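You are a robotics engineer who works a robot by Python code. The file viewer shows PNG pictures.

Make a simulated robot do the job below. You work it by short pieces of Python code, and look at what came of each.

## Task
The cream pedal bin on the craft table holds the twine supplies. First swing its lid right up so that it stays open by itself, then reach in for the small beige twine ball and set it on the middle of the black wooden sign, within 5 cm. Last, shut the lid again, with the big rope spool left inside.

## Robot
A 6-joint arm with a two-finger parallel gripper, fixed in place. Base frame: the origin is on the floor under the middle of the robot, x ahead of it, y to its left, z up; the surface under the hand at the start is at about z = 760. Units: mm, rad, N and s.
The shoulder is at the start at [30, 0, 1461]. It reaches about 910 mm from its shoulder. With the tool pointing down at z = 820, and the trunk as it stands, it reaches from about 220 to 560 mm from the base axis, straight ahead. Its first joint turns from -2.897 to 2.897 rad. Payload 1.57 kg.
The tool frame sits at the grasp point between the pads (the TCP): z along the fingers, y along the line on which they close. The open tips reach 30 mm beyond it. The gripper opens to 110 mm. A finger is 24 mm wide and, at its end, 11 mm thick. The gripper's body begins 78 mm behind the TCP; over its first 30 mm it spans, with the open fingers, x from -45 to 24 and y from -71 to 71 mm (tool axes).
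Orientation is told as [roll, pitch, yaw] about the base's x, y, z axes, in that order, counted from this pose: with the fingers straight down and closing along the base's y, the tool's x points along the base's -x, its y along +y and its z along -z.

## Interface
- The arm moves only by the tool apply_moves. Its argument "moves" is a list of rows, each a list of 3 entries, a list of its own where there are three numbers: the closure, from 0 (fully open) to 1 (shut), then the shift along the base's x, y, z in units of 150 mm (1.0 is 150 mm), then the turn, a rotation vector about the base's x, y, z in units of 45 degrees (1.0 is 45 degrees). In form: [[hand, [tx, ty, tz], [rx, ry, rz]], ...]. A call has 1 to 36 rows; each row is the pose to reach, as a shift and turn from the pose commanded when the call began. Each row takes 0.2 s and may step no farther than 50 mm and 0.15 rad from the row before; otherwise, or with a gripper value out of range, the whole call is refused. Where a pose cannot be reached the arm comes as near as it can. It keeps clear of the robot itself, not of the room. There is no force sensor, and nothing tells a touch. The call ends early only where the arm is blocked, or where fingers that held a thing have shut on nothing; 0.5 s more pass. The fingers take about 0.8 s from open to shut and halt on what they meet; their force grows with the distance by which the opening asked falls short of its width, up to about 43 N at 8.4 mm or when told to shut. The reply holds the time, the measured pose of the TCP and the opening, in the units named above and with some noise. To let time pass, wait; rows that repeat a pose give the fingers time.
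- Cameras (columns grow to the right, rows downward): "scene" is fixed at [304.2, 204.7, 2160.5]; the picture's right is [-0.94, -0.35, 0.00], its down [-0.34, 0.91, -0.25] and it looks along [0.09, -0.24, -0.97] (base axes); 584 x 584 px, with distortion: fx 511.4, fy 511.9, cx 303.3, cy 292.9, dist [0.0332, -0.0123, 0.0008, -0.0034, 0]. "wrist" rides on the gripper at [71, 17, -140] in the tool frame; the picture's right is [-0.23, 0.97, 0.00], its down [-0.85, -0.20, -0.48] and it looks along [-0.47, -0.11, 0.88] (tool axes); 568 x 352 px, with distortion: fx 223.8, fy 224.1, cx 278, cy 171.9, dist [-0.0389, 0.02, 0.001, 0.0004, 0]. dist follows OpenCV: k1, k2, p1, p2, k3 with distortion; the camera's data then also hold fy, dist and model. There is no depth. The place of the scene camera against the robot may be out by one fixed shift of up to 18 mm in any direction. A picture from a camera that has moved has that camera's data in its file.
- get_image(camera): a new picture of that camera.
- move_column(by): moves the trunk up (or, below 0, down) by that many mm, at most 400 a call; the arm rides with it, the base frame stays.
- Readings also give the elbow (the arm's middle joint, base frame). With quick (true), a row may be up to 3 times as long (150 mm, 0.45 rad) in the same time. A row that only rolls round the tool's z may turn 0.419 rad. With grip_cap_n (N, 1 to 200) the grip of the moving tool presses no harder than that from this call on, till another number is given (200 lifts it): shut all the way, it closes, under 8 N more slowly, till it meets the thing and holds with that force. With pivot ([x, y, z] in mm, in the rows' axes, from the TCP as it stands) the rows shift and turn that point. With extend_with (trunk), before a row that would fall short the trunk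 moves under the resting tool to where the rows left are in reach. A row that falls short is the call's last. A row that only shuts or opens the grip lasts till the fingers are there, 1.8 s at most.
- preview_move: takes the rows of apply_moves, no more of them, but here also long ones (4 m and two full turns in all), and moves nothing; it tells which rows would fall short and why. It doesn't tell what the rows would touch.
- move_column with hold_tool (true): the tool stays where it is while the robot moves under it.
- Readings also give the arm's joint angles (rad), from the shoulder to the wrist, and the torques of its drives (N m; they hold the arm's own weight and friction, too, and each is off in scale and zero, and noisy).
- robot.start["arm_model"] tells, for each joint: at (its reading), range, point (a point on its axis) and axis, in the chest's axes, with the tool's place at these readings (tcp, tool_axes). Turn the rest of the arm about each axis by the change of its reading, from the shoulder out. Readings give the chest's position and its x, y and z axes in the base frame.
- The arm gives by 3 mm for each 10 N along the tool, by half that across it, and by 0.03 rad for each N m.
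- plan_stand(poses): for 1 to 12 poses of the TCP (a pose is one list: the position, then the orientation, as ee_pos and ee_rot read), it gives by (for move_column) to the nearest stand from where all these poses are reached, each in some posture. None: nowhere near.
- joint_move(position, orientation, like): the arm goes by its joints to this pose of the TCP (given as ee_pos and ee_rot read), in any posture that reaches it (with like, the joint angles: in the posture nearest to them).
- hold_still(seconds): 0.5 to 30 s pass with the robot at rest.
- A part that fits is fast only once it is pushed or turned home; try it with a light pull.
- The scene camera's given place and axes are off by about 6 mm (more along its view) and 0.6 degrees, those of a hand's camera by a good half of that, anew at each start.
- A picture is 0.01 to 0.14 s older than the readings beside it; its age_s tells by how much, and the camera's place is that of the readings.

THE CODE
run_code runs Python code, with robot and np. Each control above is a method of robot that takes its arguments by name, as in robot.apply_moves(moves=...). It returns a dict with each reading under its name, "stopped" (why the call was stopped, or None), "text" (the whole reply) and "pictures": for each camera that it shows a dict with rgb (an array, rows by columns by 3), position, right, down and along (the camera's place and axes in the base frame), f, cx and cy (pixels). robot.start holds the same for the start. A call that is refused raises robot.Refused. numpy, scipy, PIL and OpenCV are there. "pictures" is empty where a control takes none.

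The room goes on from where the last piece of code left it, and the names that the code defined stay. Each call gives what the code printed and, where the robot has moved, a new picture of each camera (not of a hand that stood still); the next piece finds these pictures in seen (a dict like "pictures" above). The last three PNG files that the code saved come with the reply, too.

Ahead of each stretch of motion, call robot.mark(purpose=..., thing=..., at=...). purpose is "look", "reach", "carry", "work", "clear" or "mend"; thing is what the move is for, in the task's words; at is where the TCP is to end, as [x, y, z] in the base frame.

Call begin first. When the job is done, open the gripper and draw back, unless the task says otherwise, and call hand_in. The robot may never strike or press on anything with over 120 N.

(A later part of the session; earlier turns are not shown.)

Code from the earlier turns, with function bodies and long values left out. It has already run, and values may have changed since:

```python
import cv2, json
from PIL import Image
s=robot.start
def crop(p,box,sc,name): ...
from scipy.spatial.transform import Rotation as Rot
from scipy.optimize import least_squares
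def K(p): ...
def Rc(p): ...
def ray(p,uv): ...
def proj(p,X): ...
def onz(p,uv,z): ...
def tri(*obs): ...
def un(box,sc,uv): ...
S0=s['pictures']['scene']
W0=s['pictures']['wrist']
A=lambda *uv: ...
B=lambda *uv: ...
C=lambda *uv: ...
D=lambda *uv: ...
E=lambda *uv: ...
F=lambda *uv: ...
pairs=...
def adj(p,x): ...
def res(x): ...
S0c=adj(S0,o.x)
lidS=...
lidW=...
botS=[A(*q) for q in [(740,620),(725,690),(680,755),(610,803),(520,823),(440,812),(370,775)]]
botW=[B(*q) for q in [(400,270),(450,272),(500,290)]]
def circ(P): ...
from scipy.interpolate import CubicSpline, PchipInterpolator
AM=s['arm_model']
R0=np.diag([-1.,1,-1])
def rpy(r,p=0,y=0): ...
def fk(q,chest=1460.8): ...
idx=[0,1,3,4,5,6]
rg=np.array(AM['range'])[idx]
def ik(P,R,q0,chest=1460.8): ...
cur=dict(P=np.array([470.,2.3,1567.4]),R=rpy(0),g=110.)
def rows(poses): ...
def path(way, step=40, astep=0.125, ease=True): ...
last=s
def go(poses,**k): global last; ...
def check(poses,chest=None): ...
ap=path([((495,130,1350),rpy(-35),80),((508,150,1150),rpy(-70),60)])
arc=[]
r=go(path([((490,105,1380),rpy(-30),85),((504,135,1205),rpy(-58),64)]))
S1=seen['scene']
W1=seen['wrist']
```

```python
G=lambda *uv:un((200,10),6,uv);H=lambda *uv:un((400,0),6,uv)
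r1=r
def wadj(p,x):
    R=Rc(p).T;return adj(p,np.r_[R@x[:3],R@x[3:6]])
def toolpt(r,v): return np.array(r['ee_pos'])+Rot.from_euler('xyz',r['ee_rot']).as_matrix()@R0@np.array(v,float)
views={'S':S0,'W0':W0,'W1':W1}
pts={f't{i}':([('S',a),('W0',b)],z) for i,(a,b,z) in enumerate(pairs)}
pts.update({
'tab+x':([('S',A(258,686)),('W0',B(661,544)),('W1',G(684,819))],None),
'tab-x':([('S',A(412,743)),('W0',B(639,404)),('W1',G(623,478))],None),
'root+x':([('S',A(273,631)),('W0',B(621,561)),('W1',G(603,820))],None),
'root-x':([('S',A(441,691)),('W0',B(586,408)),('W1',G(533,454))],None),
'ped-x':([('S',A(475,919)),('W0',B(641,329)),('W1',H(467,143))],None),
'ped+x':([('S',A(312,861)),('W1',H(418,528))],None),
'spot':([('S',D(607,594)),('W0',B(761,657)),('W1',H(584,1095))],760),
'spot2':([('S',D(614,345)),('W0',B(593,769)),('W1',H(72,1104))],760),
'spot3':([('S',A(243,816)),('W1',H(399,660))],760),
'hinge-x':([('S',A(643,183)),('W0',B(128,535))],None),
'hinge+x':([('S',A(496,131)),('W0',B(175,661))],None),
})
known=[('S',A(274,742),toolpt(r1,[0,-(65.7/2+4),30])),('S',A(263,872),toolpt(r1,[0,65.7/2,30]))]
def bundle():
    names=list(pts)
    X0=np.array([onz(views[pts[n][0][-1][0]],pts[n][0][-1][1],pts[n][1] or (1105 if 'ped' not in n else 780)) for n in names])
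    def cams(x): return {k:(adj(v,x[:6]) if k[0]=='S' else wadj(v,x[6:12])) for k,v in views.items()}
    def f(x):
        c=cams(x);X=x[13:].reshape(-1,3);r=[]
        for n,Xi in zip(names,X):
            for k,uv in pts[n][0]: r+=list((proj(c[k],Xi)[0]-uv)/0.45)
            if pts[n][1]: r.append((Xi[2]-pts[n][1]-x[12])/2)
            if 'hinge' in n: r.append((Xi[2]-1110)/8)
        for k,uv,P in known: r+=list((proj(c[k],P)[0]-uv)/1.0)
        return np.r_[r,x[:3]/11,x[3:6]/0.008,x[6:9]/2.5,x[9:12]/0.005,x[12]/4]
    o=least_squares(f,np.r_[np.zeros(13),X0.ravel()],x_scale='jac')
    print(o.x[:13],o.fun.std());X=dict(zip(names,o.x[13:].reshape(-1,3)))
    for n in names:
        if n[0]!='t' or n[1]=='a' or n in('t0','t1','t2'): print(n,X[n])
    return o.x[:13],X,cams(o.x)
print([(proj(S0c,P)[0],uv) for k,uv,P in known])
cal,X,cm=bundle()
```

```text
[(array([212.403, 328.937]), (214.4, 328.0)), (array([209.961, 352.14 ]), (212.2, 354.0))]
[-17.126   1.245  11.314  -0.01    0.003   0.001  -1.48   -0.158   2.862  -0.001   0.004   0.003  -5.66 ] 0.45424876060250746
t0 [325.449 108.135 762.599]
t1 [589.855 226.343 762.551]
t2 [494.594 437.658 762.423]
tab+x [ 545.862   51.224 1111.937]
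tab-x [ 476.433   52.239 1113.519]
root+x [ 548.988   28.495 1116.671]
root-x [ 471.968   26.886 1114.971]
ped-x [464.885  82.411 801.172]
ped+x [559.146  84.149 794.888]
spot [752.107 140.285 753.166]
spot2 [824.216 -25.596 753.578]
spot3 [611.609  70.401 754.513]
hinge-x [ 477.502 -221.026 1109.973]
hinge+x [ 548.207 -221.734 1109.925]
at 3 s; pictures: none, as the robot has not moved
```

```python
skb=[G(*q) for q in [(280,70),(330,95),(380,143),(430,200),(470,255),(510,335),(540,395),(558,445),(629,835),(620,890),(604,940)]]
bandb=[G(*q) for q in [(335,73),(400,115),(460,180),(510,255),(560,355),(605,455),(657,835),(643,895),(615,950)]]
lidS2=lidS+[A(*q) for q in [(172,410),(190,325),(230,250),(280,203),(460,139)]]
for z in(1090,1095,1100,1105,1110,1115,1120):
    print(z,'skirt',*circ([onz(cm['W1'],u,z) for u in skb]),'band',circ([onz(cm['W1'],u,z) for u in bandb])[0],'S',circ([onz(cm['S'],u,z) for u in lidS2])[0],'W0',circ([onz(cm['W0'],u,z) for u in lidW])[0])
print('bot',circ([onz(cm['S'],u,758) for u in botS]+[onz(cm['W0'],u,758) for u in botW]))
for z in (1110,1113,1116): print(z,[onz(cm['W1'],G(*q),z).round(1) for q in [(533,454),(618,490),(645,640),(673,800),(603,820),(585,640),(639,505),(686,795)]])
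# fingertips in wrist picture
for sg in(-1,1):
  print([((proj(cm['W1'],toolpt(r1,[x,sg*65.7/2,30]))[0]-[200,10]+.5)*6).round() for x in(12,9,0,-9,-12)])
```

```text
1090 skirt [ 520.88  -136.338  142.783] 0.4057060585871576 band [ 515.833 -113.847  133.915] S [516.274 -99.964 129.897] W0 [516.695 -98.668 132.001]
1095 skirt [ 518.401 -125.049  138.696] 0.39409403529789117 band [ 513.499 -103.201  130.083] S [515.214 -98.55  129.296] W0 [515.749 -97.725 130.929]
1100 skirt [ 515.922 -113.759  134.61 ] 0.3824820120086203 band [511.164 -92.556 126.25 ] S [514.155 -97.136 128.696] W0 [514.803 -96.783 129.857]
1105 skirt [ 513.442 -102.47   130.523] 0.3708699887193603 band [508.829 -81.91  122.417] S [513.096 -95.722 128.096] W0 [513.857 -95.841 128.785]
1110 skirt [510.963 -91.181 126.436] 0.3592579654300986 band [506.495 -71.265 118.584] S [512.036 -94.308 127.495] W0 [512.911 -94.899 127.714]
1115 skirt [508.484 -79.891 122.349] 0.34764594214083566 band [504.16  -60.619 114.751] S [510.977 -92.894 126.895] W0 [511.965 -93.956 126.642]
1120 skirt [506.005 -68.602 118.263] 0.33603391885157197 band [501.825 -49.974 110.918] S [509.918 -91.48  126.294] W0 [511.018 -93.014 125.57 ]
bot (array([514.141, -96.933, 127.801]), np.float64(0.5466225746007629))
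1110 [array([ 473.1,   19.2, 1110. ]), array([ 479.9,   45.3, 1110. ]), array([ 508.9,   45.7, 1110. ]), array([ 543.2,   45.9, 1110. ]), array([ 554.2,   18.2, 1110. ]), array([ 511.1,   24.9, 1110. ]), array([ 482.6,   51. , 1110. ]), array([ 541.1,   50.6, 1110. ])]
1113 [array([ 472.3,   23.9, 1113. ]), array([ 479. ,   49.5, 1113. ]), array([ 507.4,   49.8, 1113. ]), array([ 541.1,   50. , 1113. ]), array([ 551.9,   22.8, 1113. ]), array([ 509.6,   29.4, 1113. ]), array([ 481.6,   55. , 1113. ]), array([ 539. ,   54.6, 1113. ])]
1116 [array([ 471.6,   28.5, 1116. ]), array([ 478.1,   53.6, 1116. ]), array([ 506. ,   53.9, 1116. ]), array([ 539. ,   54.1, 1116. ]), array([ 549.5,   27.5, 1116. ]), array([ 508.1,   33.9, 1116. ]), array([ 480.7,   59. , 1116. ]), array([ 536.9,   58.6, 1116. ])]
[array([209., 816.]), array([216., 836.]), array([237., 895.]), array([257., 951.]), array([263., 969.])]
[array([696., 705.]), array([700., 727.]), array([710., 791.]), array([719., 852.]), array([723., 871.])]
at 3 s; pictures: none, as the robot has not moved
```

```python
def totool(r,p,dy=0):
    R=Rot.from_euler('xyz',r['ee_rot']).as_matrix()@R0;q=dict(p)
    q['position']=R.T@(p['position']-np.array(r['ee_pos']))+[0,dy,0]
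    for k in('right','down','along'):q[k]=R.T@p[k]
    return q
for a,b in((W0,W1),(cm['W0'],cm['W1'])):
  print(tri((totool(s,a,-55),B(901,605)),(totool(r1,b,-32.85),G(724,706))))
  print(tri((totool(s,a,55),B(190,768)),(totool(r1,b,32.85),G(210,826))))
ridge=[G(*q) for q in [(430,570),(465,700),(475,800),(380,440),(290,290),(230,215)]]
for z in(1125,1130,1135,1140): print(z,circ([onz(cm['W1'],u,z) for u in ridge]))
crop(W1,(205,115,365,205),7,'a.png')
```

```text
(array([13.368,  4.137, 23.964]), array([0.185, 0.185]))
(array([15.712,  4.206, 15.346]), array([0.212, 0.212]))
(array([12.118,  3.087, 26.136]), array([0.207, 0.207]))
(array([14.407,  3.062, 18.282]), array([0.188, 0.188]))
1125 (array([ 512.539, -116.598,  111.246]), np.float64(0.632524974812875))
1130 (array([ 509.737, -103.186,  107.264]), np.float64(0.6098850271427578))
1135 (array([506.935, -89.775, 103.282]), np.float64(0.5872450794726436))
1140 (array([504.134, -76.364,  99.301]), np.float64(0.5646051318025285))
at 3 s; pictures: a.png
```

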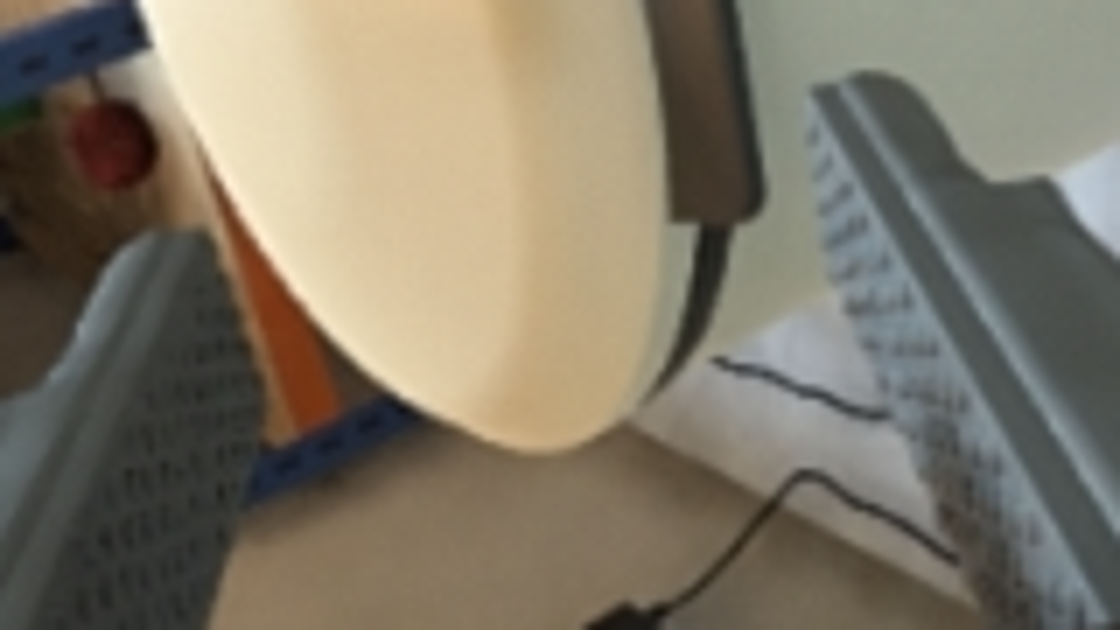

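```python
HY,HZ,RT,BX=-220.,1110.,271.,511.
def lidpose(a,d,o,g,off=0.):
    # a lid angle, d tool pitch against lid, o overlap of lower finger, off: clearance of lower pad from tab edge
    Eg=np.array([BX,HY,HZ])+rpy(a).apply([0,RT,2.5]);R=rpy(a-90+d)
    ty=R.apply([0,1,0]);tz=R.apply([0,0,-1])
    return (Eg+(off-g/2)*ty-(30-o)*tz,R,g)
p1=lidpose(0,17,-22,38,13);p2=lidpose(0,15,11,32,10)
pp=path([p1,p2],step=25,astep=0.08);check(pp)
robot.mark(purpose="reach",thing="tab of the pedal bin's lid",at=[float(v) for v in p2[0]])
r2=go(pp)
```

```text
[ 505.  134. 1194.] [-60.   0.   0.] 60 [-0.63  1.3   0.    1.07 -1.39  1.91  0.36] 0.0 elb [ 306.  200. 1517.] wr [ 505.  345. 1315.]
[ 507.  129. 1176.] [-64.   0.   0.] 54 [-0.63  1.4   0.    0.98 -1.47  1.99  0.32] 0.0 elb [ 308.  203. 1485.] wr [ 507.  348. 1282.]
[ 509.  121. 1158.] [-68.   0.   0.] 48 [-0.63  1.49  0.    0.88 -1.55  2.07  0.27] 0.0 elb [ 310.  202. 1452.] wr [ 509.  346. 1249.]
[ 511.  109. 1142.] [-71.   0.   0.] 42 [-0.61  1.57  0.    0.81 -1.63  2.13  0.23] 0.0 elb [ 310.  198. 1423.] wr [ 511.  339. 1219.]
[ 511.   92. 1130.] [-74.   0.   0.] 36 [-0.59  1.62  0.    0.79 -1.67  2.14  0.24] 0.0 elb [ 313.  191. 1408.] wr [ 511.  325. 1198.]
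[ 511.   76. 1125.] [-75.   0.   0.] 33 [-0.57  1.62  0.    0.83 -1.68  2.11  0.27] 0.0 elb [ 317.  185. 1408.] wr [ 511.  310. 1189.]
[ 511.   68. 1123.] [-75.   0.   0.] 32 [-0.56  1.61  0.    0.85 -1.68  2.09  0.3 ] 0.0 elb [ 319.  182. 1410.] wr [ 511.  303. 1186.]
time: 4.7
ee_pos: [510.1, 66.7, 1123.1]
ee_rot: [-1.307, -0.002, 0.003]
finger_gap: 33.4
joint angles: [-0.562, 1.602, 0.0, 0.874, -1.67, 2.073, 0.316]
joint torques: [-0.58, -26.54, 0.08, -3.52, -0.86, 0.23, -0.06]
elbow: [319.6, 181.4, 1412.5]
joints allow a turn about the tool's z of: [2.618, -3.316]
trunk travel left (down, up): [-454.0, 136.0]
chest position: [0.1, -0.2, 1460.8]
chest axes: [[1.0, 0.0, -0.0001], [0.0, 1.0, 0.0002], [0.0001, -0.0002, 1.0]]
at 5 s; pictures: scene, wrist
```

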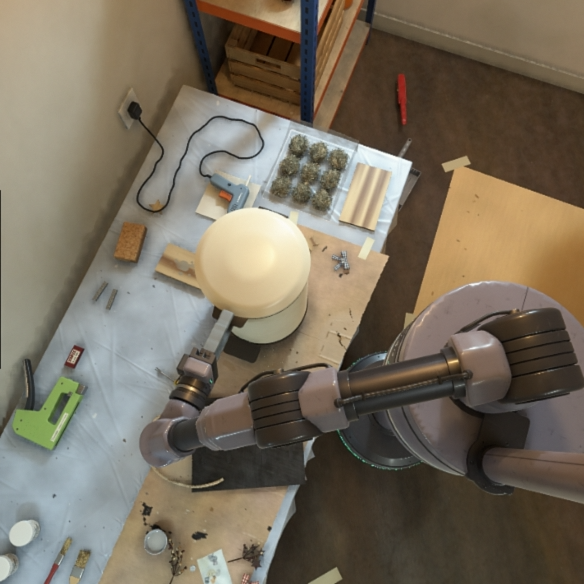

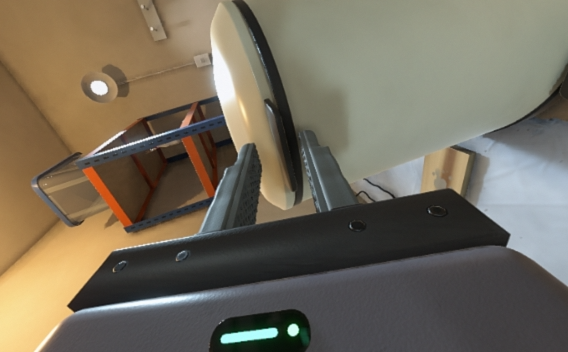

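```python
S2=seen['scene'];W2=seen['wrist']
crop(W2,(220,80,350,220),8,'a.png')
crop(S2,(190,280,270,360),10,'b.png')
crop(W2,(195,0,345,215),5,'c.png')
```

```text
at 5 s; pictures: a.png, b.png, c.png
```

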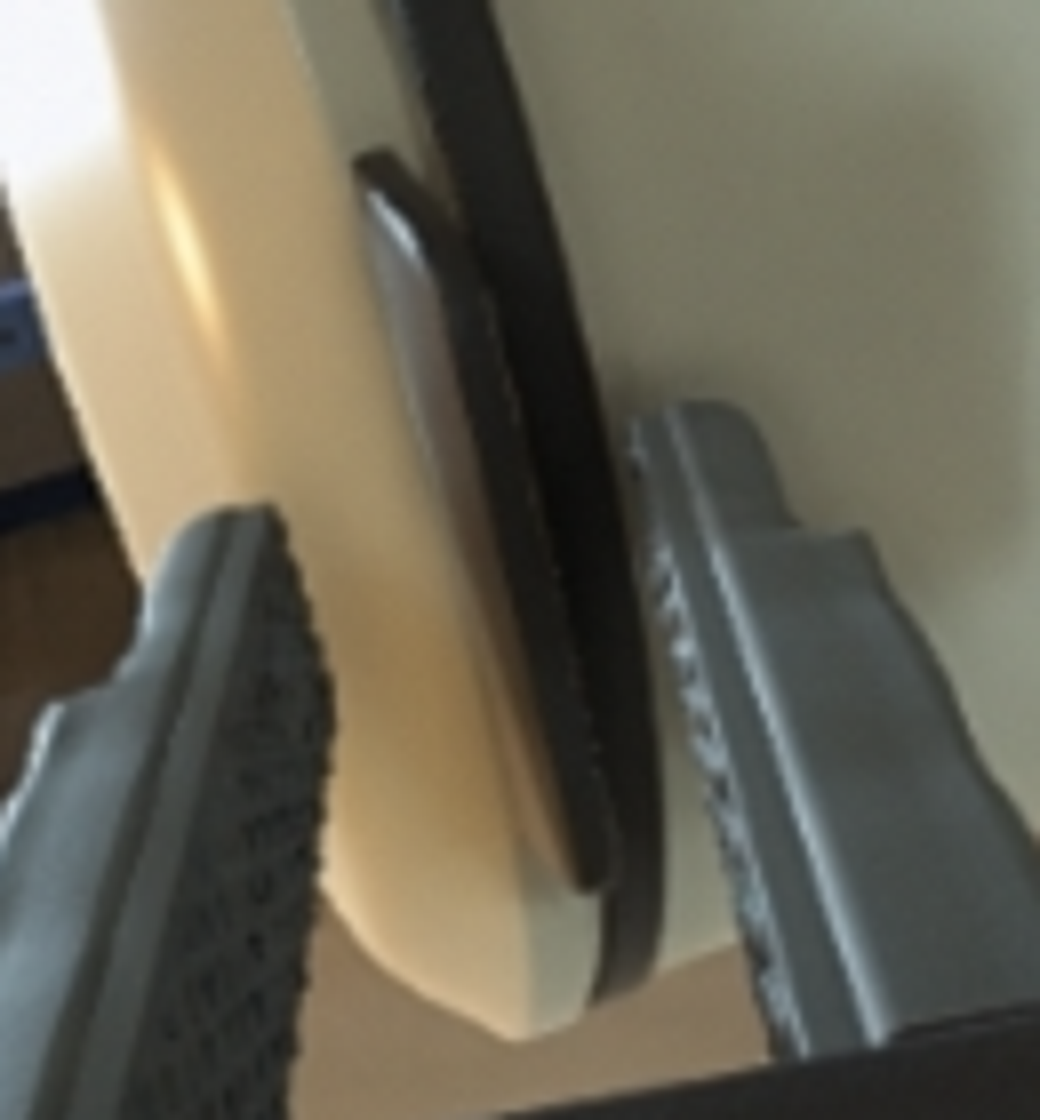

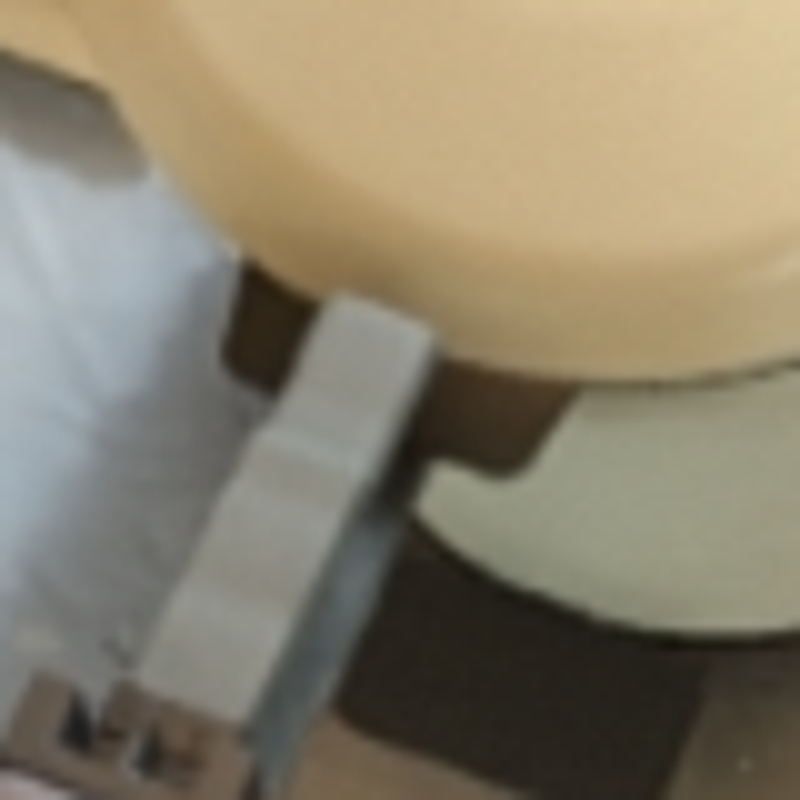

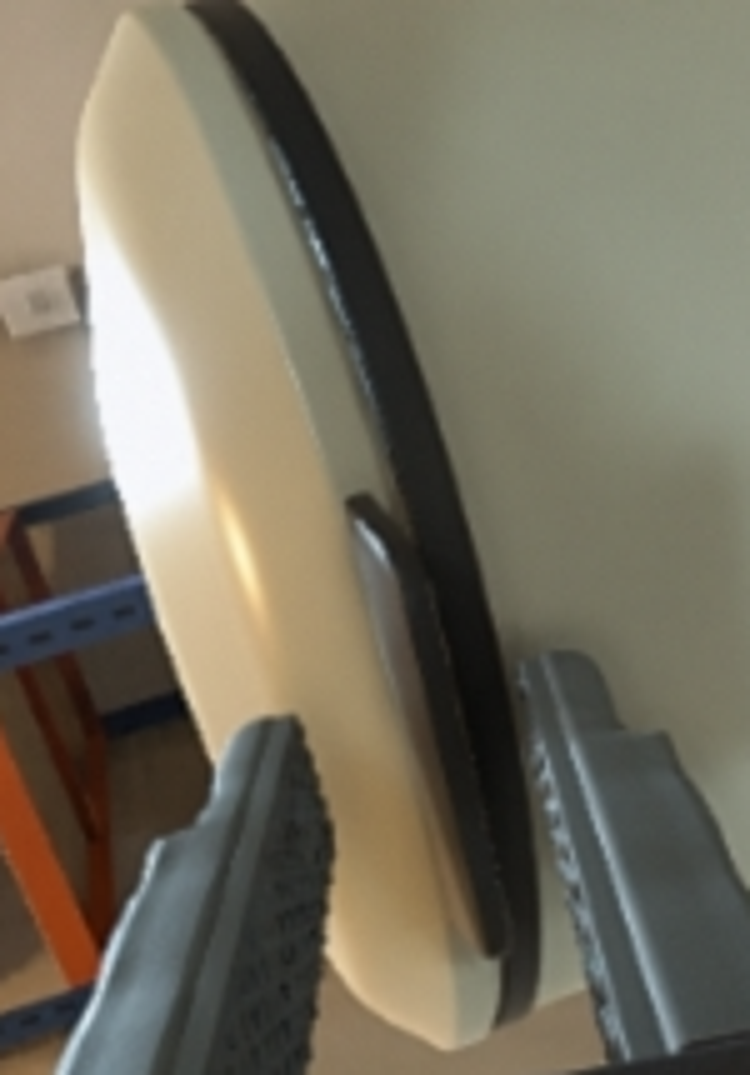

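```python
I=lambda *uv:un((220,80),8,uv);J=lambda *uv:un((190,280),10,uv);L_=lambda *uv:un((195,0),5,uv)
views['W2']=W2
pts['root-x'][0].append(('W2',I(354,160)))
pts['root+x'][0].append(('W2',I(527,838)))
pts['tab-x'][0].append(('W2',I(455,262)))
pts['tab+x'][0].append(('W2',I(600,905)))
known.append(('S',J(388,310),toolpt(r2,[0,-(33.4/2+6),30])))
tips=[(s,'W0',B(901,605),55),(s,'W0',B(190,768),-55),(r1,'W1',G(724,706),32.85),(r1,'W1',G(210,826),-32.85),(r2,'W2',I(627,420),16.7),(r2,'W2',I(277,503),-16.7)]
skb2=[L_(*q) for q in [(190,8),(230,60),(270,145),(320,275),(365,400),(395,500),(502,980)]]
def bundle():
    names=list(pts)
    X0=np.array([X[n] if n in X else onz(views[pts[n][0][0][0]],pts[n][0][0][1],pts[n][1] or 1000) for n in names])
    def cams(x): return {k:(adj(v,x[:6]) if k[0]=='S' else wadj(v,x[6:12])) for k,v in views.items()}
    def f(x):
        c=cams(x);X=x[18:].reshape(-1,3);r=[]
        for n,Xi in zip(names,X):
            for k,uv in pts[n][0]: r+=list((proj(c[k],Xi)[0]-uv)/(1.0 if 'tab' in n or 'ped' in n else 0.5))
            if pts[n][1]: r.append((Xi[2]-pts[n][1]-x[12])/2)
            if 'hinge' in n: r.append((Xi[2]-1110)/8)
        for k,uv,P in known: r+=list((proj(c[k],P)[0]-uv)/0.7)
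        for rr,k,uv,y in tips: r+=list((proj(c[k],toolpt(rr,[x[13],y,29.5]))[0]-uv)/0.8)
        for k,us,dz in(('W1',skb,0),('W2',skb2,0),('S',lidS2,4),('W0',lidW,6)):
            th=np.linspace(0,2*np.pi,360);Q=proj(c[k],np.c_[x[14]+x[17]*np.cos(th),x[15]+x[17]*np.sin(th),th*0+x[16]+dz])
            for u in us:
                i=np.argmin(np.linalg.norm(Q[:-1]-u,axis=1));t=Q[i+1]-Q[i];t/=np.linalg.norm(t);d=u-Q[i];r.append((t[0]*d[1]-t[1]*d[0])/0.8)
        return np.r_[r,x[:3]/11,x[3:6]/0.008,x[6:9]/2.5,x[9:12]/0.005,x[12]/4,(x[13]-10.5)/1]
    o=least_squares(f,np.r_[cal[:13],10.5,512,-95,1108,128,X0.ravel()],x_scale='jac',max_nfev=30)
    print(o.x[:18],o.fun.std());Y=dict(zip(names,o.x[18:].reshape(-1,3)))
    for n in names:
        if n[0]!='t' or n[1]=='a' or n in('t0','t1','t2'): print(n,Y[n])
    c=cams(o.x);print([ (proj(c[k],toolpt(rr,[o.x[13],y,29.5]))[0]-uv).round(1) for rr,k,uv,y in tips])
    return o.x[:18],Y,c
cal,X,cm=bundle()
print(toolpt(r2,[0,16.7,30]),toolpt(r2,[0,-16.7,30]))
```

```text
[ -11.013    0.817    3.041   -0.013    0.008    0.003   -2.549    0.002    8.218    0.002    0.004    0.001    0.163   11.174  511.562  -95.245
 1107.94   125.743] 0.6740130808430342
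t0 [324.819 104.976 768.395]
t1 [586.035 222.31  768.35 ]
t2 [491.507 431.116 768.232]
tab+x [ 544.368   49.692 1113.848]
tab-x [ 477.035   49.922 1113.533]
root+x [ 548.358   26.209 1116.081]
root-x [ 471.583   24.912 1115.49 ]
ped-x [464.274  79.698 806.399]
ped+x [556.821  81.978 801.88 ]
spot [746.507 136.931 759.879]
spot2 [817.763 -26.506 759.638]
spot3 [608.641  67.924 760.563]
hinge-x [ 477.623 -220.659 1110.353]
hinge+x [ 547.8   -221.317 1109.835]
[array([-1.6, -0.2]), array([ 1. , -1.6]), array([-1.7,  0.3]), array([ 0.1, -0.9]), array([0.2, 1.5]), array([1.5, 0.6])]
[ 510.222   42.093 1099.155] [ 510.183   33.383 1131.4  ]
at 5 s; pictures: none, as the robot has not moved
```

```python
known2=[('S',A(274,742),r1,-(65.7/2+5)),('S',A(263,872),r1,65.7/2),('S',J(388,310),r2,-(33.4/2+6))]
def bundle(sig=10):
    names=list(pts)
    X0=np.array([X[n] if n in X else onz(views[pts[n][0][0][0]],pts[n][0][0][1],pts[n][1] or 1000) for n in names])
    def cams(x): return {k:(adj(v,x[:6]) if k[0]=='S' else wadj(v,x[6:12])) for k,v in views.items()}
    def f(x):
        c=cams(x);X=x[19:].reshape(-1,3);r=[]
        for n,Xi in zip(names,X):
            for k,uv in pts[n][0]: r+=list((proj(c[k],Xi)[0]-uv)/(1.0 if 'tab' in n or 'ped' in n else 0.5))
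            if pts[n][1]: r.append((Xi[2]-pts[n][1]-x[12])/2)
            if 'hinge' in n: r.append((Xi[2]-1110)/8)
        for k,uv,rr,y in known2: r+=list((proj(c[k],toolpt(rr,[0,y,x[18]]))[0]-uv)/0.7)
        for rr,k,uv,y in tips: r+=list((proj(c[k],toolpt(rr,[x[13],y,x[18]]))[0]-uv)/0.8)
        for k,us,dz in(('W1',skb,0),('W2',skb2,0),('S',lidS2,4),('W0',lidW,6)):
            th=np.linspace(0,2*np.pi,360);Q=proj(c[k],np.c_[x[14]+x[17]*np.cos(th),x[15]+x[17]*np.sin(th),th*0+x[16]+dz])
            for u in us:
                i=np.argmin(np.linalg.norm(Q[:-1]-u,axis=1));t=Q[i+1]-Q[i];t/=np.linalg.norm(t);d=u-Q[i];r.append((t[0]*d[1]-t[1]*d[0])/0.8)
        return np.r_[r,x[:3]/11,x[3:6]/0.008,x[6:9]/2.5,x[9:12]/0.005,x[12]/4,(x[13]-10.5)/1,(x[18]-30)/sig]
    o=least_squares(f,np.r_[cal[:13],10.5,512,-95,1108,128,26,X0.ravel()],x_scale='jac',max_nfev=30)
    print(o.x[:19],o.fun.std(),o.cost);Y=dict(zip(names,o.x[19:].reshape(-1,3)))
    for n in names:
        if n[0]!='t' or n[1]=='a' or n in('t0','t1','t2'): print(n,Y[n])
    c=cams(o.x);print([ (proj(c[k],toolpt(rr,[o.x[13],y,o.x[18]]))[0]-uv).round(1) for rr,k,uv,y in tips])
    print([ (proj(c[k],toolpt(rr,[0,y,o.x[18]]))[0]-uv).round(1) for k,uv,rr,y in known2])
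    return o.x[:19],Y,c
cal,X,cm=bundle()
print(toolpt(r2,[0,16.7,cal[18]]),toolpt(r2,[0,-16.7,cal[18]]))
```

```text
[ -10.719    0.66     1.823   -0.013    0.008    0.002   -2.438   -0.277    8.758    0.002    0.003    0.       0.367   11.082  511.557  -95.474
 1107.845  125.633   30.265] 0.6712301533822366 56.61516542467026
t0 [324.991 104.437 768.603]
t1 [585.954 221.626 768.556]
t2 [491.533 430.205 768.431]
tab+x [ 544.294   49.326 1113.726]
tab-x [ 477.032   49.583 1113.414]
root+x [ 548.282   25.871 1115.97 ]
root-x [ 471.59    24.599 1115.38 ]
ped-x [464.311  79.192 806.702]
ped+x [556.75   81.455 802.163]
spot [746.263 136.298 760.099]
spot2 [817.468 -26.989 759.882]
spot3 [608.547  67.357 760.787]
hinge-x [ 477.621 -220.742 1110.372]
hinge+x [ 547.735 -221.41  1109.843]
[array([-1.6, -0.2]), array([ 1.1, -1.7]), array([-1.8,  0.3]), array([ 0.2, -0.9]), array([0.2, 1.5]), array([1.5, 0.6])]
[array([-0.3,  2.1]), array([-0.9, -0.4]), array([0.3, 1.4])]
[ 510.223   41.836 1099.086] [ 510.184   33.127 1131.331]
at 5 s; pictures: none, as the robot has not moved
```

```python
HY,HZ,RT=-219.,1109.,270.
def dl(a): return 15-12*a/90
pp=[lidpose(0,15,16,32,5),lidpose(1,15,16,32),lidpose(3.5,dl(3.5),17,32),lidpose(7.5,dl(7),20,32)]+[lidpose(a,dl(a),21,32) for a in (12.5,18,24,30,36,42,48,54,60,65,68.5,70)]
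print(robot.preview_move(moves=rows(pp))['text'])
robot.mark(purpose="work",thing="lid of the pedal bin",at=[float(v) for v in pp[-1][0]])
r3=go(pp)
```

```text
every row is in reach
time: 8.4
ee_pos: [512.2, -144.1, 1374.9]
ee_rot: [-0.252, -0.001, 0.004]
finger_gap: 33.4
joint angles: [0.171, 0.51, 0.0, 1.602, -0.618, 1.182, -0.344]
joint torques: [0.27, -20.26, -0.06, -5.5, -0.61, 0.0, -0.1]
elbow: [226.0, -31.1, 1742.3]
joints allow a turn about the tool's z of: [3.316, -2.618]
trunk travel left (down, up): [-454.0, 136.0]
chest position: [0.0, -0.0, 1460.8]
chest axes: [[1.0, -0.0001, 0.0], [0.0001, 1.0, 0.0], [0.0, 0.0, 1.0]]
at 8 s; pictures: scene, wrist
```

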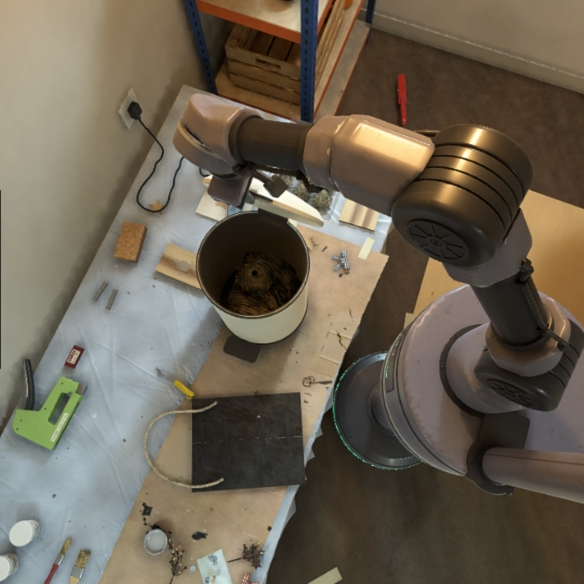

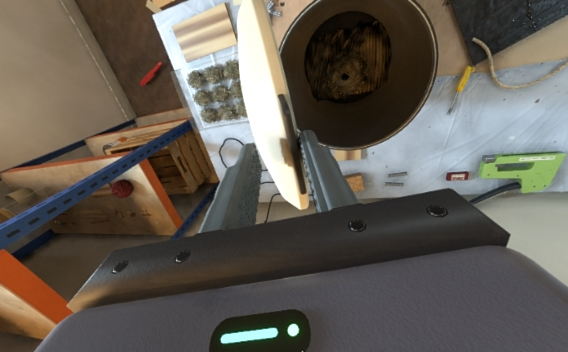

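```python
S3=seen['scene'];W3=seen['wrist']
def avg(cam,n=8):
    ps=[robot.get_image(camera=cam)['pictures'][cam] for i in range(n)]
    p=dict(ps[-1]);p['f32']=np.mean([q['rgb'].astype(float) for q in ps],0);p['rgb']=p['f32'].round().astype(np.uint8)
    for k in('position','right','down','along'):p[k]=np.mean([q[k] for q in ps],0)
    return p
def cropg(p,box,sc,name,gain=3,gam=.7):
    a=p.get('f32',p['rgb'].astype(float))[box[1]:box[3],box[0]:box[2]]
    a=np.clip(cv2.resize(a,None,fx=sc,fy=sc,interpolation=cv2.INTER_CUBIC)*gain/255,0,1)**gam*255
    Image.fromarray(a.astype(np.uint8)).save(name)
crop(W3,(220,80,350,220),8,'a.png')
cropg(S3,(185,170,335,350),6,'b.png',1.8)
cropg(W3,(270,0,450,160),6,'c.png',1.8)
```

```text
at 8 s; pictures: a.png, b.png, c.png
```

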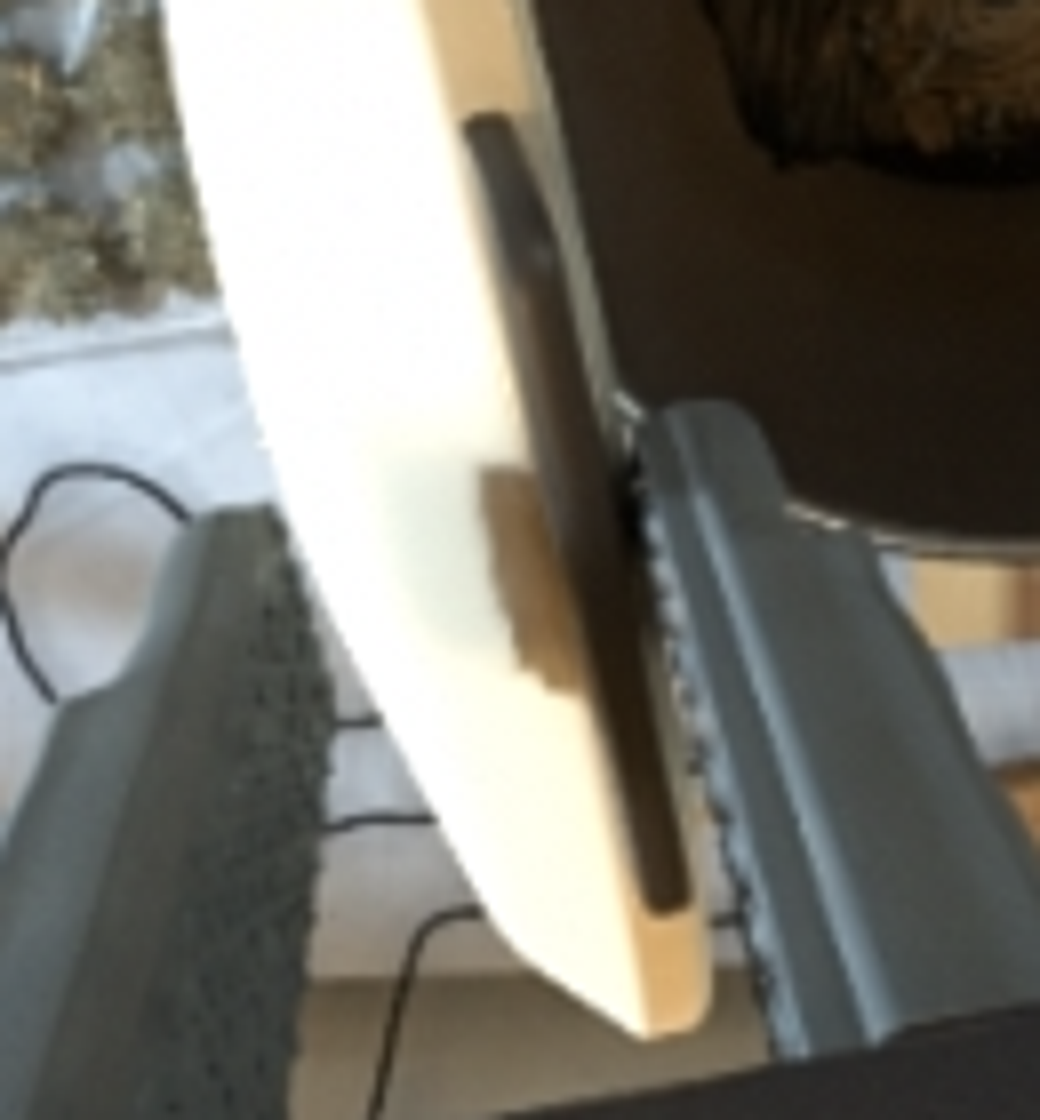

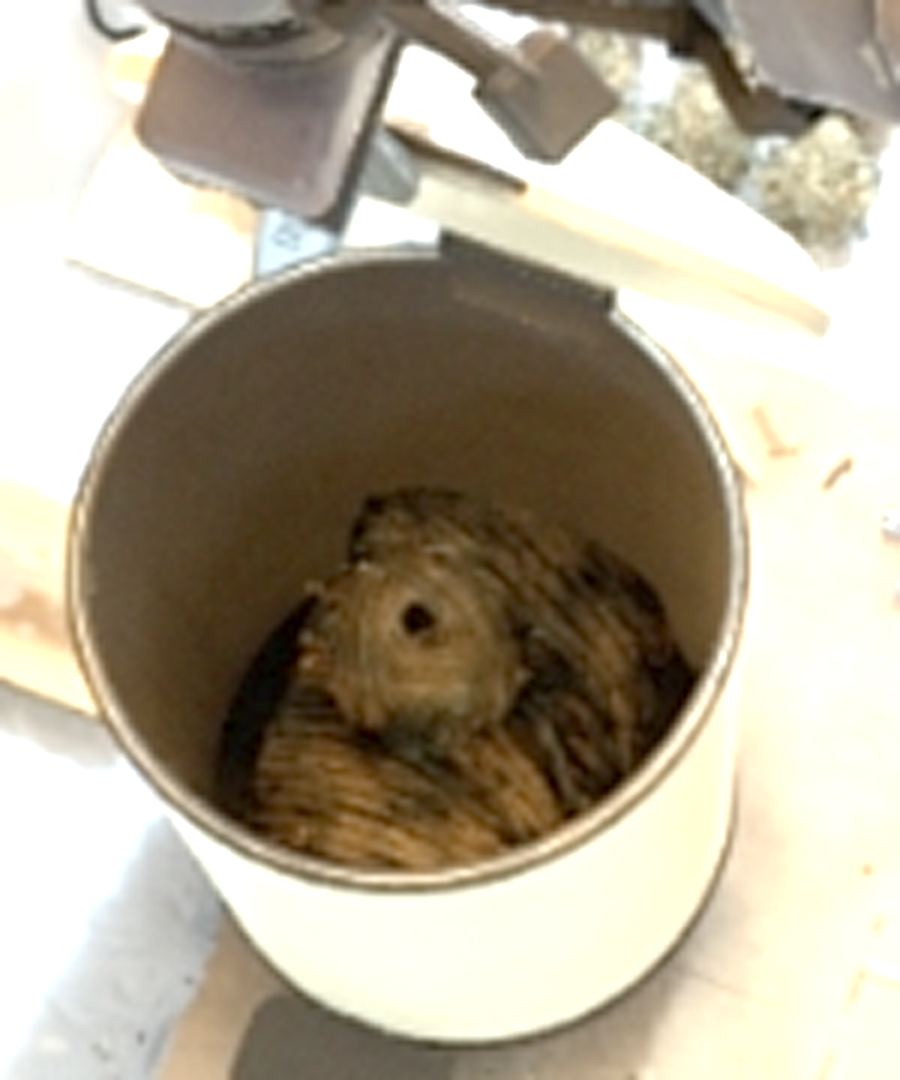

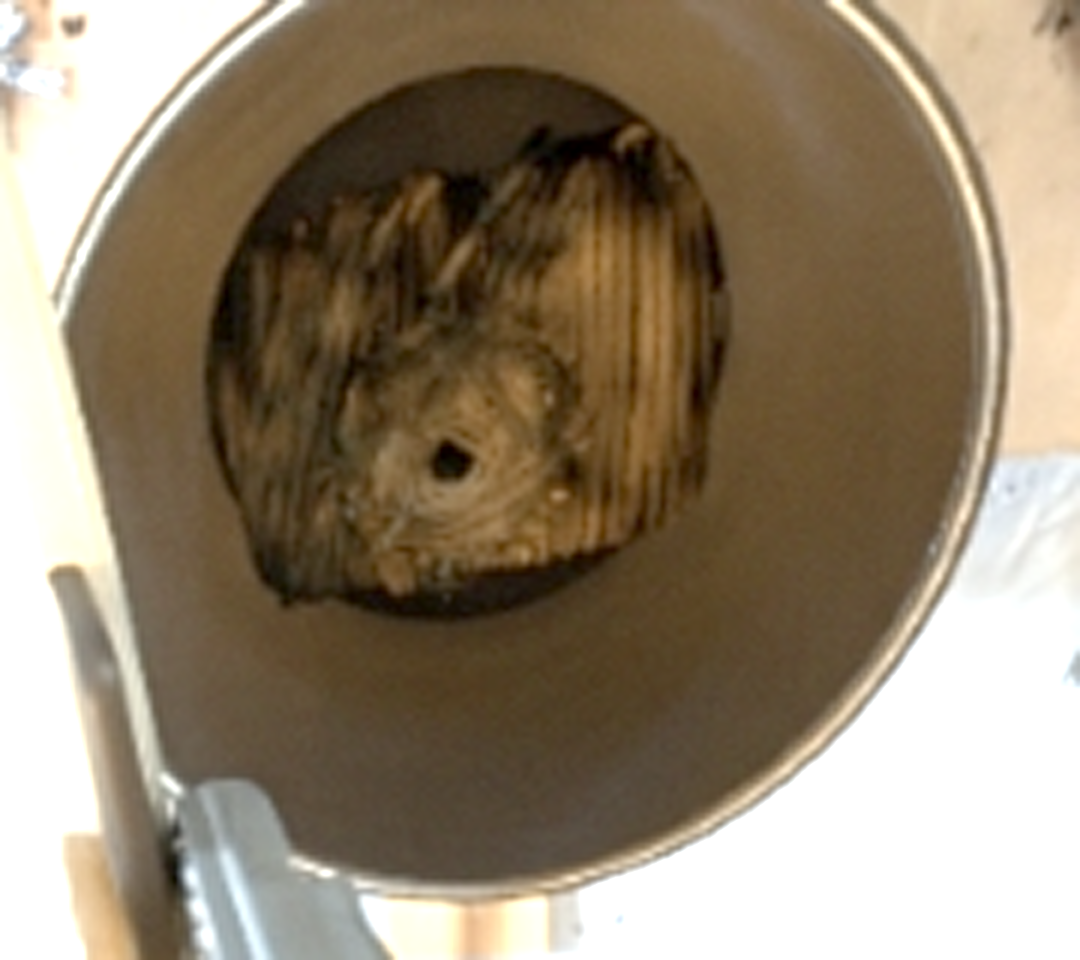

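```python
def cw(p): return wadj(p,cal[6:12])
def cs(p): return adj(p,cal[:6])
def onx(p,uv,x):
    o,d=ray(p,uv); return o+d*(x-o[0])/d[0]
def pol(P): return np.round([np.hypot(P[1]-HY,P[2]-HZ),np.degrees(np.arctan2(P[2]-HZ,P[1]-HY))],1)
for n,uv in (('root-x',I(462,122)),('tab-x',I(505,262)),('tab+x',I(650,918))):
    P=onx(cw(W3),uv,X[n][0]);print(n,P,pol(P),pol(X[n]))
M=lambda *uv:un((185,170),6,uv);N=lambda *uv:un((270,0),6,uv)
print('hole',*tri((cs(S3),M(418,618)),(cw(W3),N(451,460))))
Bc,e=tri((cs(S3),M(422,655)),(cw(W3),N(458,447)));print('centre',Bc,e)
print('diam',205/6/511.4*(Bc-cs(S3)['position'])@S3['along'],235/6/223.8*(Bc-cw(W3)['position'])@W3['along'])
print('tab corner',tri((cs(S3),M(527,186)),(cw(W3),I(525,255))))
rimS=[M(*q) for q in [(68,570),(100,420),(200,310),(330,255),(680,370),(735,470),(748,580),(720,700),(620,825),(500,880),(380,888),(250,860),(140,770)]]
rimW=[N(*q) for q in [(270,0),(170,100),(90,225),(880,0),(970,130),(1010,300),(995,480),(920,650),(780,795),(620,878),(450,900)]]
for z in(1100,1105,1108,1112):print(z,circ([onz(cs(S3),u,z) for u in rimS]),circ([onz(cw(W3),u,z) for u in rimW]))
print([onz(cs(S3),M(*q),1110) for q in[(441,229),(616,290),(440,250),(610,312)]])
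```

```text
root-x [ 471.59  -144.316 1343.389] [246.   72.3] [243.7   1.5]
tab-x [ 477.032 -134.599 1372.957] [277.1  72.3] [268.6   0.9]
tab+x [ 544.294 -137.381 1362.639] [266.4  72.2] [268.4   1. ]
hole [ 517.645  -99.504 1008.576] [0.728 0.728]
centre [519.477 -97.06  964.376] [0.033 0.033]
diam 83.56278499009623 83.30977197511817
tab corner (array([ 469.962, -129.626, 1380.474]), array([4.877, 4.877]))
1100 (array([512.197, -95.1  , 124.228]), np.float64(1.14314142827793)) (array([511.091, -92.547, 124.664]), np.float64(0.6049396215459736))
1105 (array([511.168, -93.685, 123.643]), np.float64(1.1377610423527367)) (array([510.267, -92.607, 123.109]), np.float64(0.5973900230200418))
1108 (array([510.55 , -92.837, 123.292]), np.float64(1.1345328107976445)) (array([509.773, -92.644, 122.175]), np.float64(0.5928602639044905))
1112 (array([509.727, -91.706, 122.824]), np.float64(1.1302285020574783)) (array([509.114, -92.692, 120.93 ]), np.float64(0.5868205850837609))
[array([ 547.753, -215.82 , 1110.   ]), array([ 478.36 , -216.504, 1110.   ]), array([ 544.934, -207.863, 1110.   ]), array([ 477.259, -207.541, 1110.   ])]
at 8 s; pictures: none, as the robot has not moved
```

```python
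aa=[72.5,77,81,84.5,86.5,87.5,88,88,88]
gg=[32,32,32,37,50,67,85,102,110,110]
dd=[5.3,5,5,5,5,5,5,5,5]
pp=[(*lidpose(a,d,20,gg[i])[:2],gg[i+1]) for i,(a,d) in enumerate(zip(aa,dd))]
print(robot.preview_move(moves=rows(pp))['text'])
robot.mark(purpose="work",thing="lid of the pedal bin",at=[float(v) for v in pp[-1][0]])
r4=go(pp)
```

```text
every row is in reach
time: 10.6
ee_pos: [511.7, -265.9, 1385.5]
ee_rot: [0.056, -0.002, -0.002]
finger_gap: 110.1
joint angles: [0.527, 0.689, 0.0, 1.23, -0.375, 1.48, -0.97]
joint torques: [-0.07, -23.87, 0.0, -5.55, -0.14, 0.0, -0.06]
elbow: [244.2, -123.1, 1703.2]
joints allow a turn about the tool's z of: [3.84, -1.92]
trunk travel left (down, up): [-454.0, 136.0]
chest position: [0.1, -0.0, 1460.8]
chest axes: [[1.0, 0.0, -0.0001], [0.0, 1.0, 0.0], [0.0001, 0.0, 1.0]]
at 11 s; pictures: scene, wrist
```

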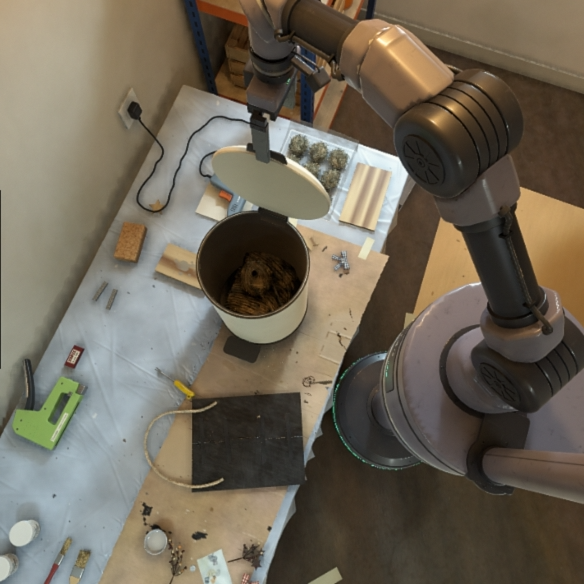

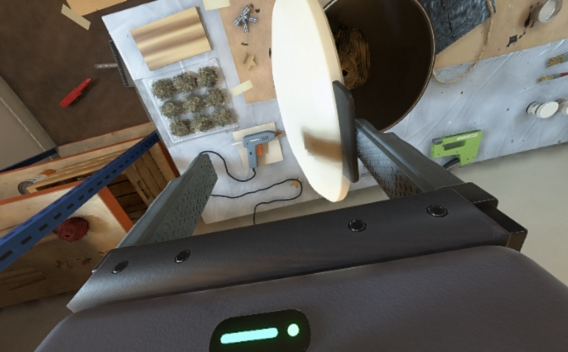

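```python
S4=seen['scene'];W4=seen['wrist']
crop(W4,(270,60,400,210),8,'a.png')
crop(S4,(185,100,345,350),4,'b.png')
Tpts={n:X[n] for n in('root-x','root+x','tab-x','tab+x')}
def lidpt(P,a): 
    h=np.array([0,HY,HZ]);return h+rpy(a).apply(np.array(P)-h+[0,2.5,0])
for a in (88,89,90,91): print(a,{n:((proj(cw(W4),lidpt(P,a))[0]-[270,60]+.5)*8).round() for n,P in Tpts.items()})
```

```text
88 {'root-x': array([517., 185.]), 'root+x': array([596., 941.]), 'tab-x': array([654., 288.]), 'tab+x': array([ 705., 1020.])}
89 {'root-x': array([468., 197.]), 'root+x': array([556., 950.]), 'tab-x': array([593., 303.]), 'tab+x': array([ 655., 1032.])}
90 {'root-x': array([419., 209.]), 'root+x': array([516., 959.]), 'tab-x': array([532., 318.]), 'tab+x': array([ 605., 1043.])}
91 {'root-x': array([371., 221.]), 'root+x': array([475., 968.]), 'tab-x': array([470., 332.]), 'tab+x': array([ 555., 1054.])}
at 11 s; pictures: a.png, b.png
```

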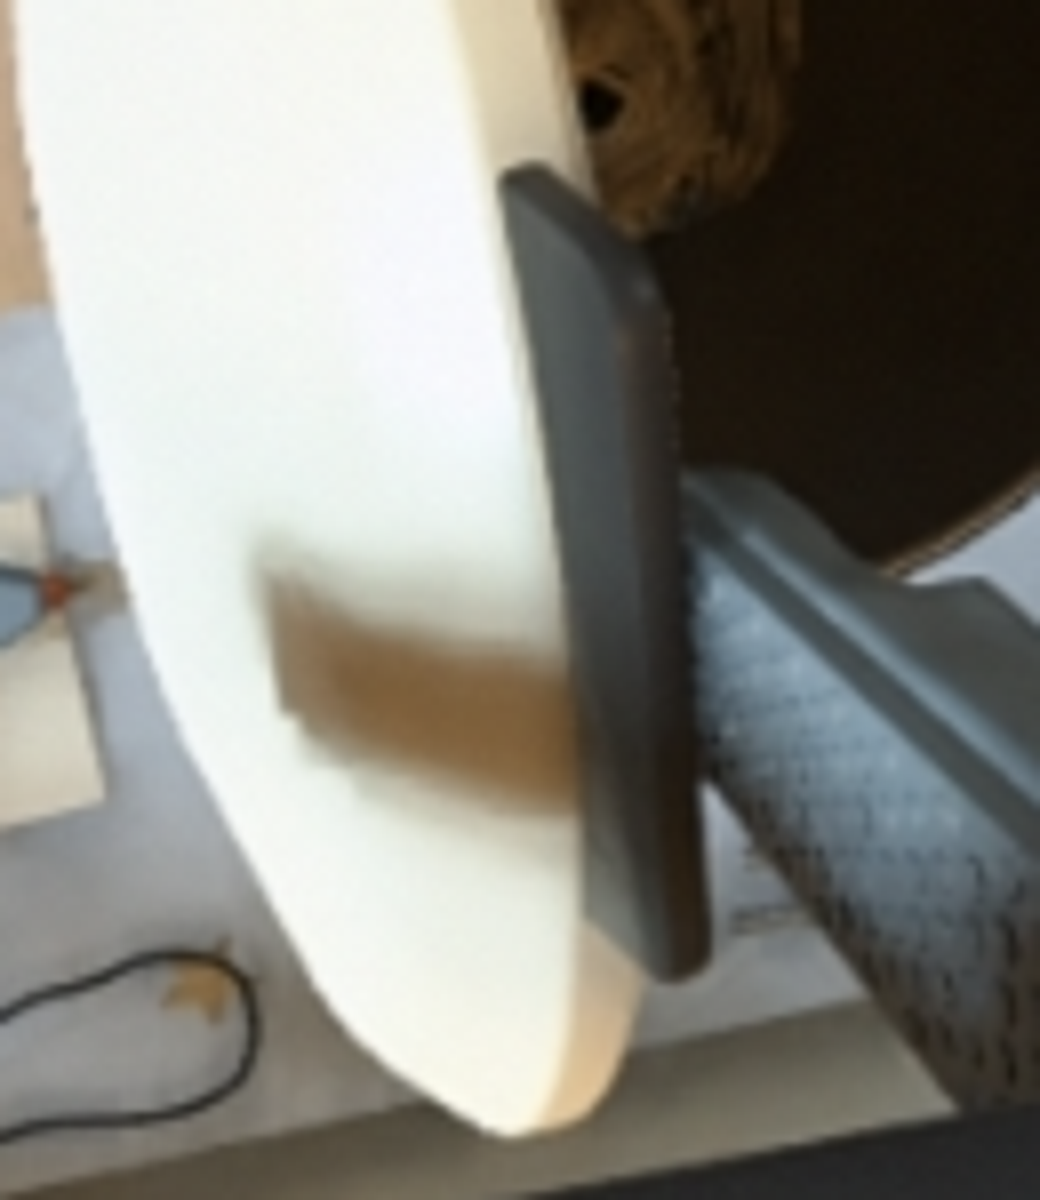

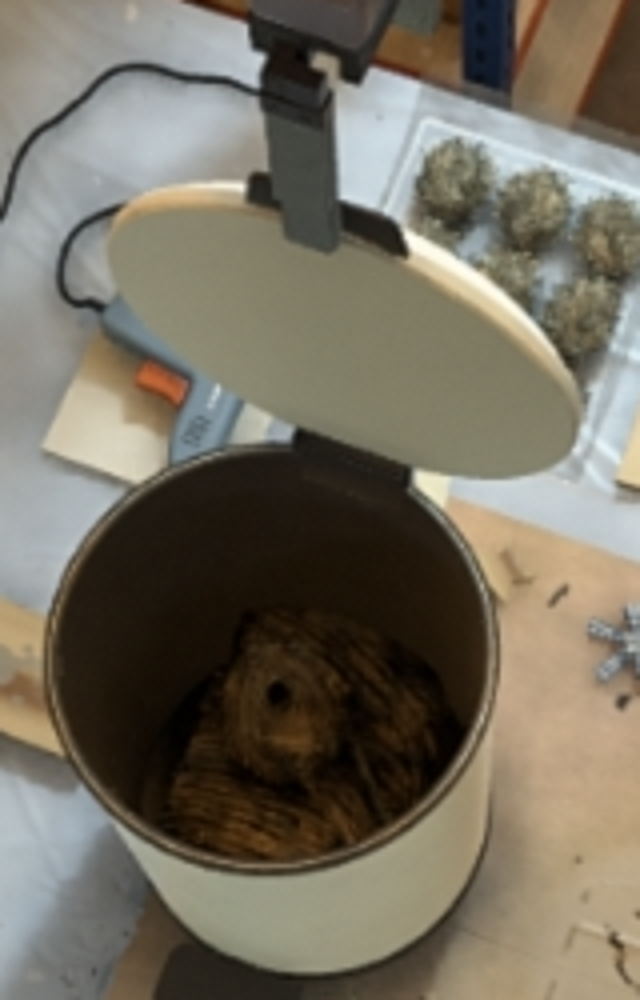

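```python
pp=[lidpose(90,4.5,20,110),lidpose(92.7,3.5,19,110),lidpose(95,3,19,110),lidpose(96.3,2.5,19,110),lidpose(97,2,19,110)]
robot.mark(purpose="work",thing="lid of the pedal bin",at=[float(v) for v in pp[-1][0]])
r5=go(pp)
```

```text
time: 12.1
ee_pos: [510.9, -305.4, 1379.4]
ee_rot: [0.161, -0.003, 0.0]
finger_gap: 110.1
joint angles: [0.627, 0.829, 0.0, 1.004, -0.375, 1.682, -1.166]
joint torques: [2.39, -25.46, 0.21, -6.22, -2.18, -1.0, -0.04]
elbow: [256.2, -166.2, 1666.9]
joints allow a turn about the tool's z of: [4.189, -1.745]
trunk travel left (down, up): [-454.0, 136.0]
chest position: [0.1, 2.2, 1460.8]
chest axes: [[1.0, 0.0, 0.0002], [0.0, 1.0, -0.0015], [-0.0002, 0.0015, 1.0]]
at 12 s; pictures: scene, wrist
```

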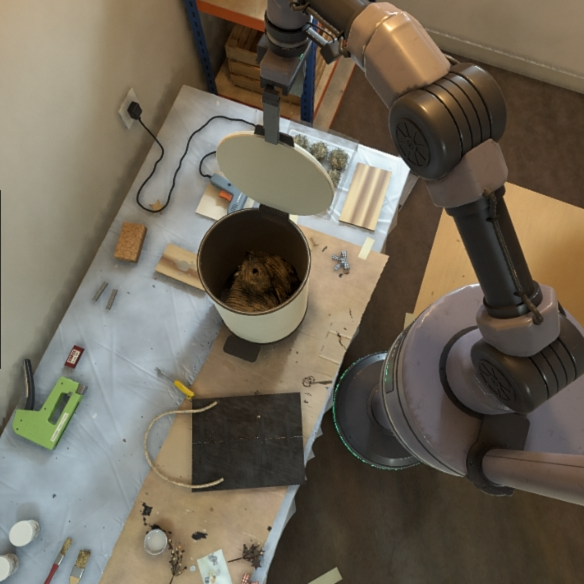

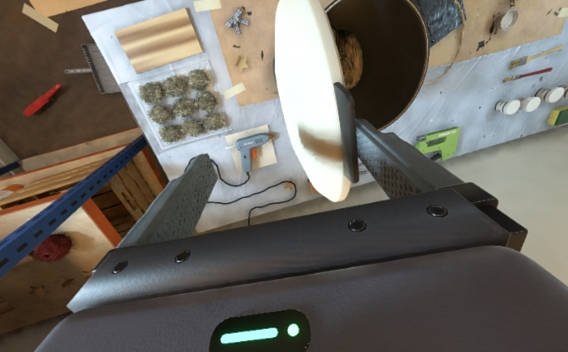

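```python
S5=seen['scene'];W5=seen['wrist']
crop(W5,(270,60,400,210),8,'a.png')
crop(S5,(185,100,345,350),4,'b.png')
def shift(Sa,Sb,box,m=8):
    a=cv2.cvtColor(Sa['rgb'],cv2.COLOR_RGB2GRAY).astype(np.float32);b=cv2.cvtColor(Sb['rgb'],cv2.COLOR_RGB2GRAY).astype(np.float32)
    up=lambda x:cv2.resize(x,None,fx=8,fy=8,interpolation=cv2.INTER_CUBIC)
    t=up(a[box[1]:box[3],box[0]:box[2]]);w=up(b[box[1]-m:box[3]+m,box[0]-m:box[2]+m])
    c=cv2.matchTemplate(w,t,cv2.TM_CCOEFF_NORMED);_,v,_,l=cv2.minMaxLoc(c);return np.array(l)/8-m,round(v,2)
print('rim',shift(S4,S5,(232,285,300,325)),'base',shift(S4,S5,(260,322,303,346)),'ball',shift(S4,S5,(242,260,268,286)))
for a in (95,96,97): print(a,{n:((proj(cw(W5),lidpt(P,a))[0]-[270,60]+.5)*8).round() for n,P in Tpts.items()})
```

```text
rim (array([ 1.  , -3.25]), 0.97) base (array([ 0.   , -0.375]), 1.0) ball (array([ 0.375, -2.375]), 0.51)
95 {'root-x': array([594., 165.]), 'root+x': array([657., 918.]), 'tab-x': array([735., 266.]), 'tab+x': array([768., 994.])}
96 {'root-x': array([545., 177.]), 'root+x': array([617., 926.]), 'tab-x': array([674., 280.]), 'tab+x': array([ 718., 1005.])}
97 {'root-x': array([497., 188.]), 'root+x': array([577., 935.]), 'tab-x': array([613., 294.]), 'tab+x': array([ 668., 1016.])}
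at 12 s; pictures: a.png, b.png
```

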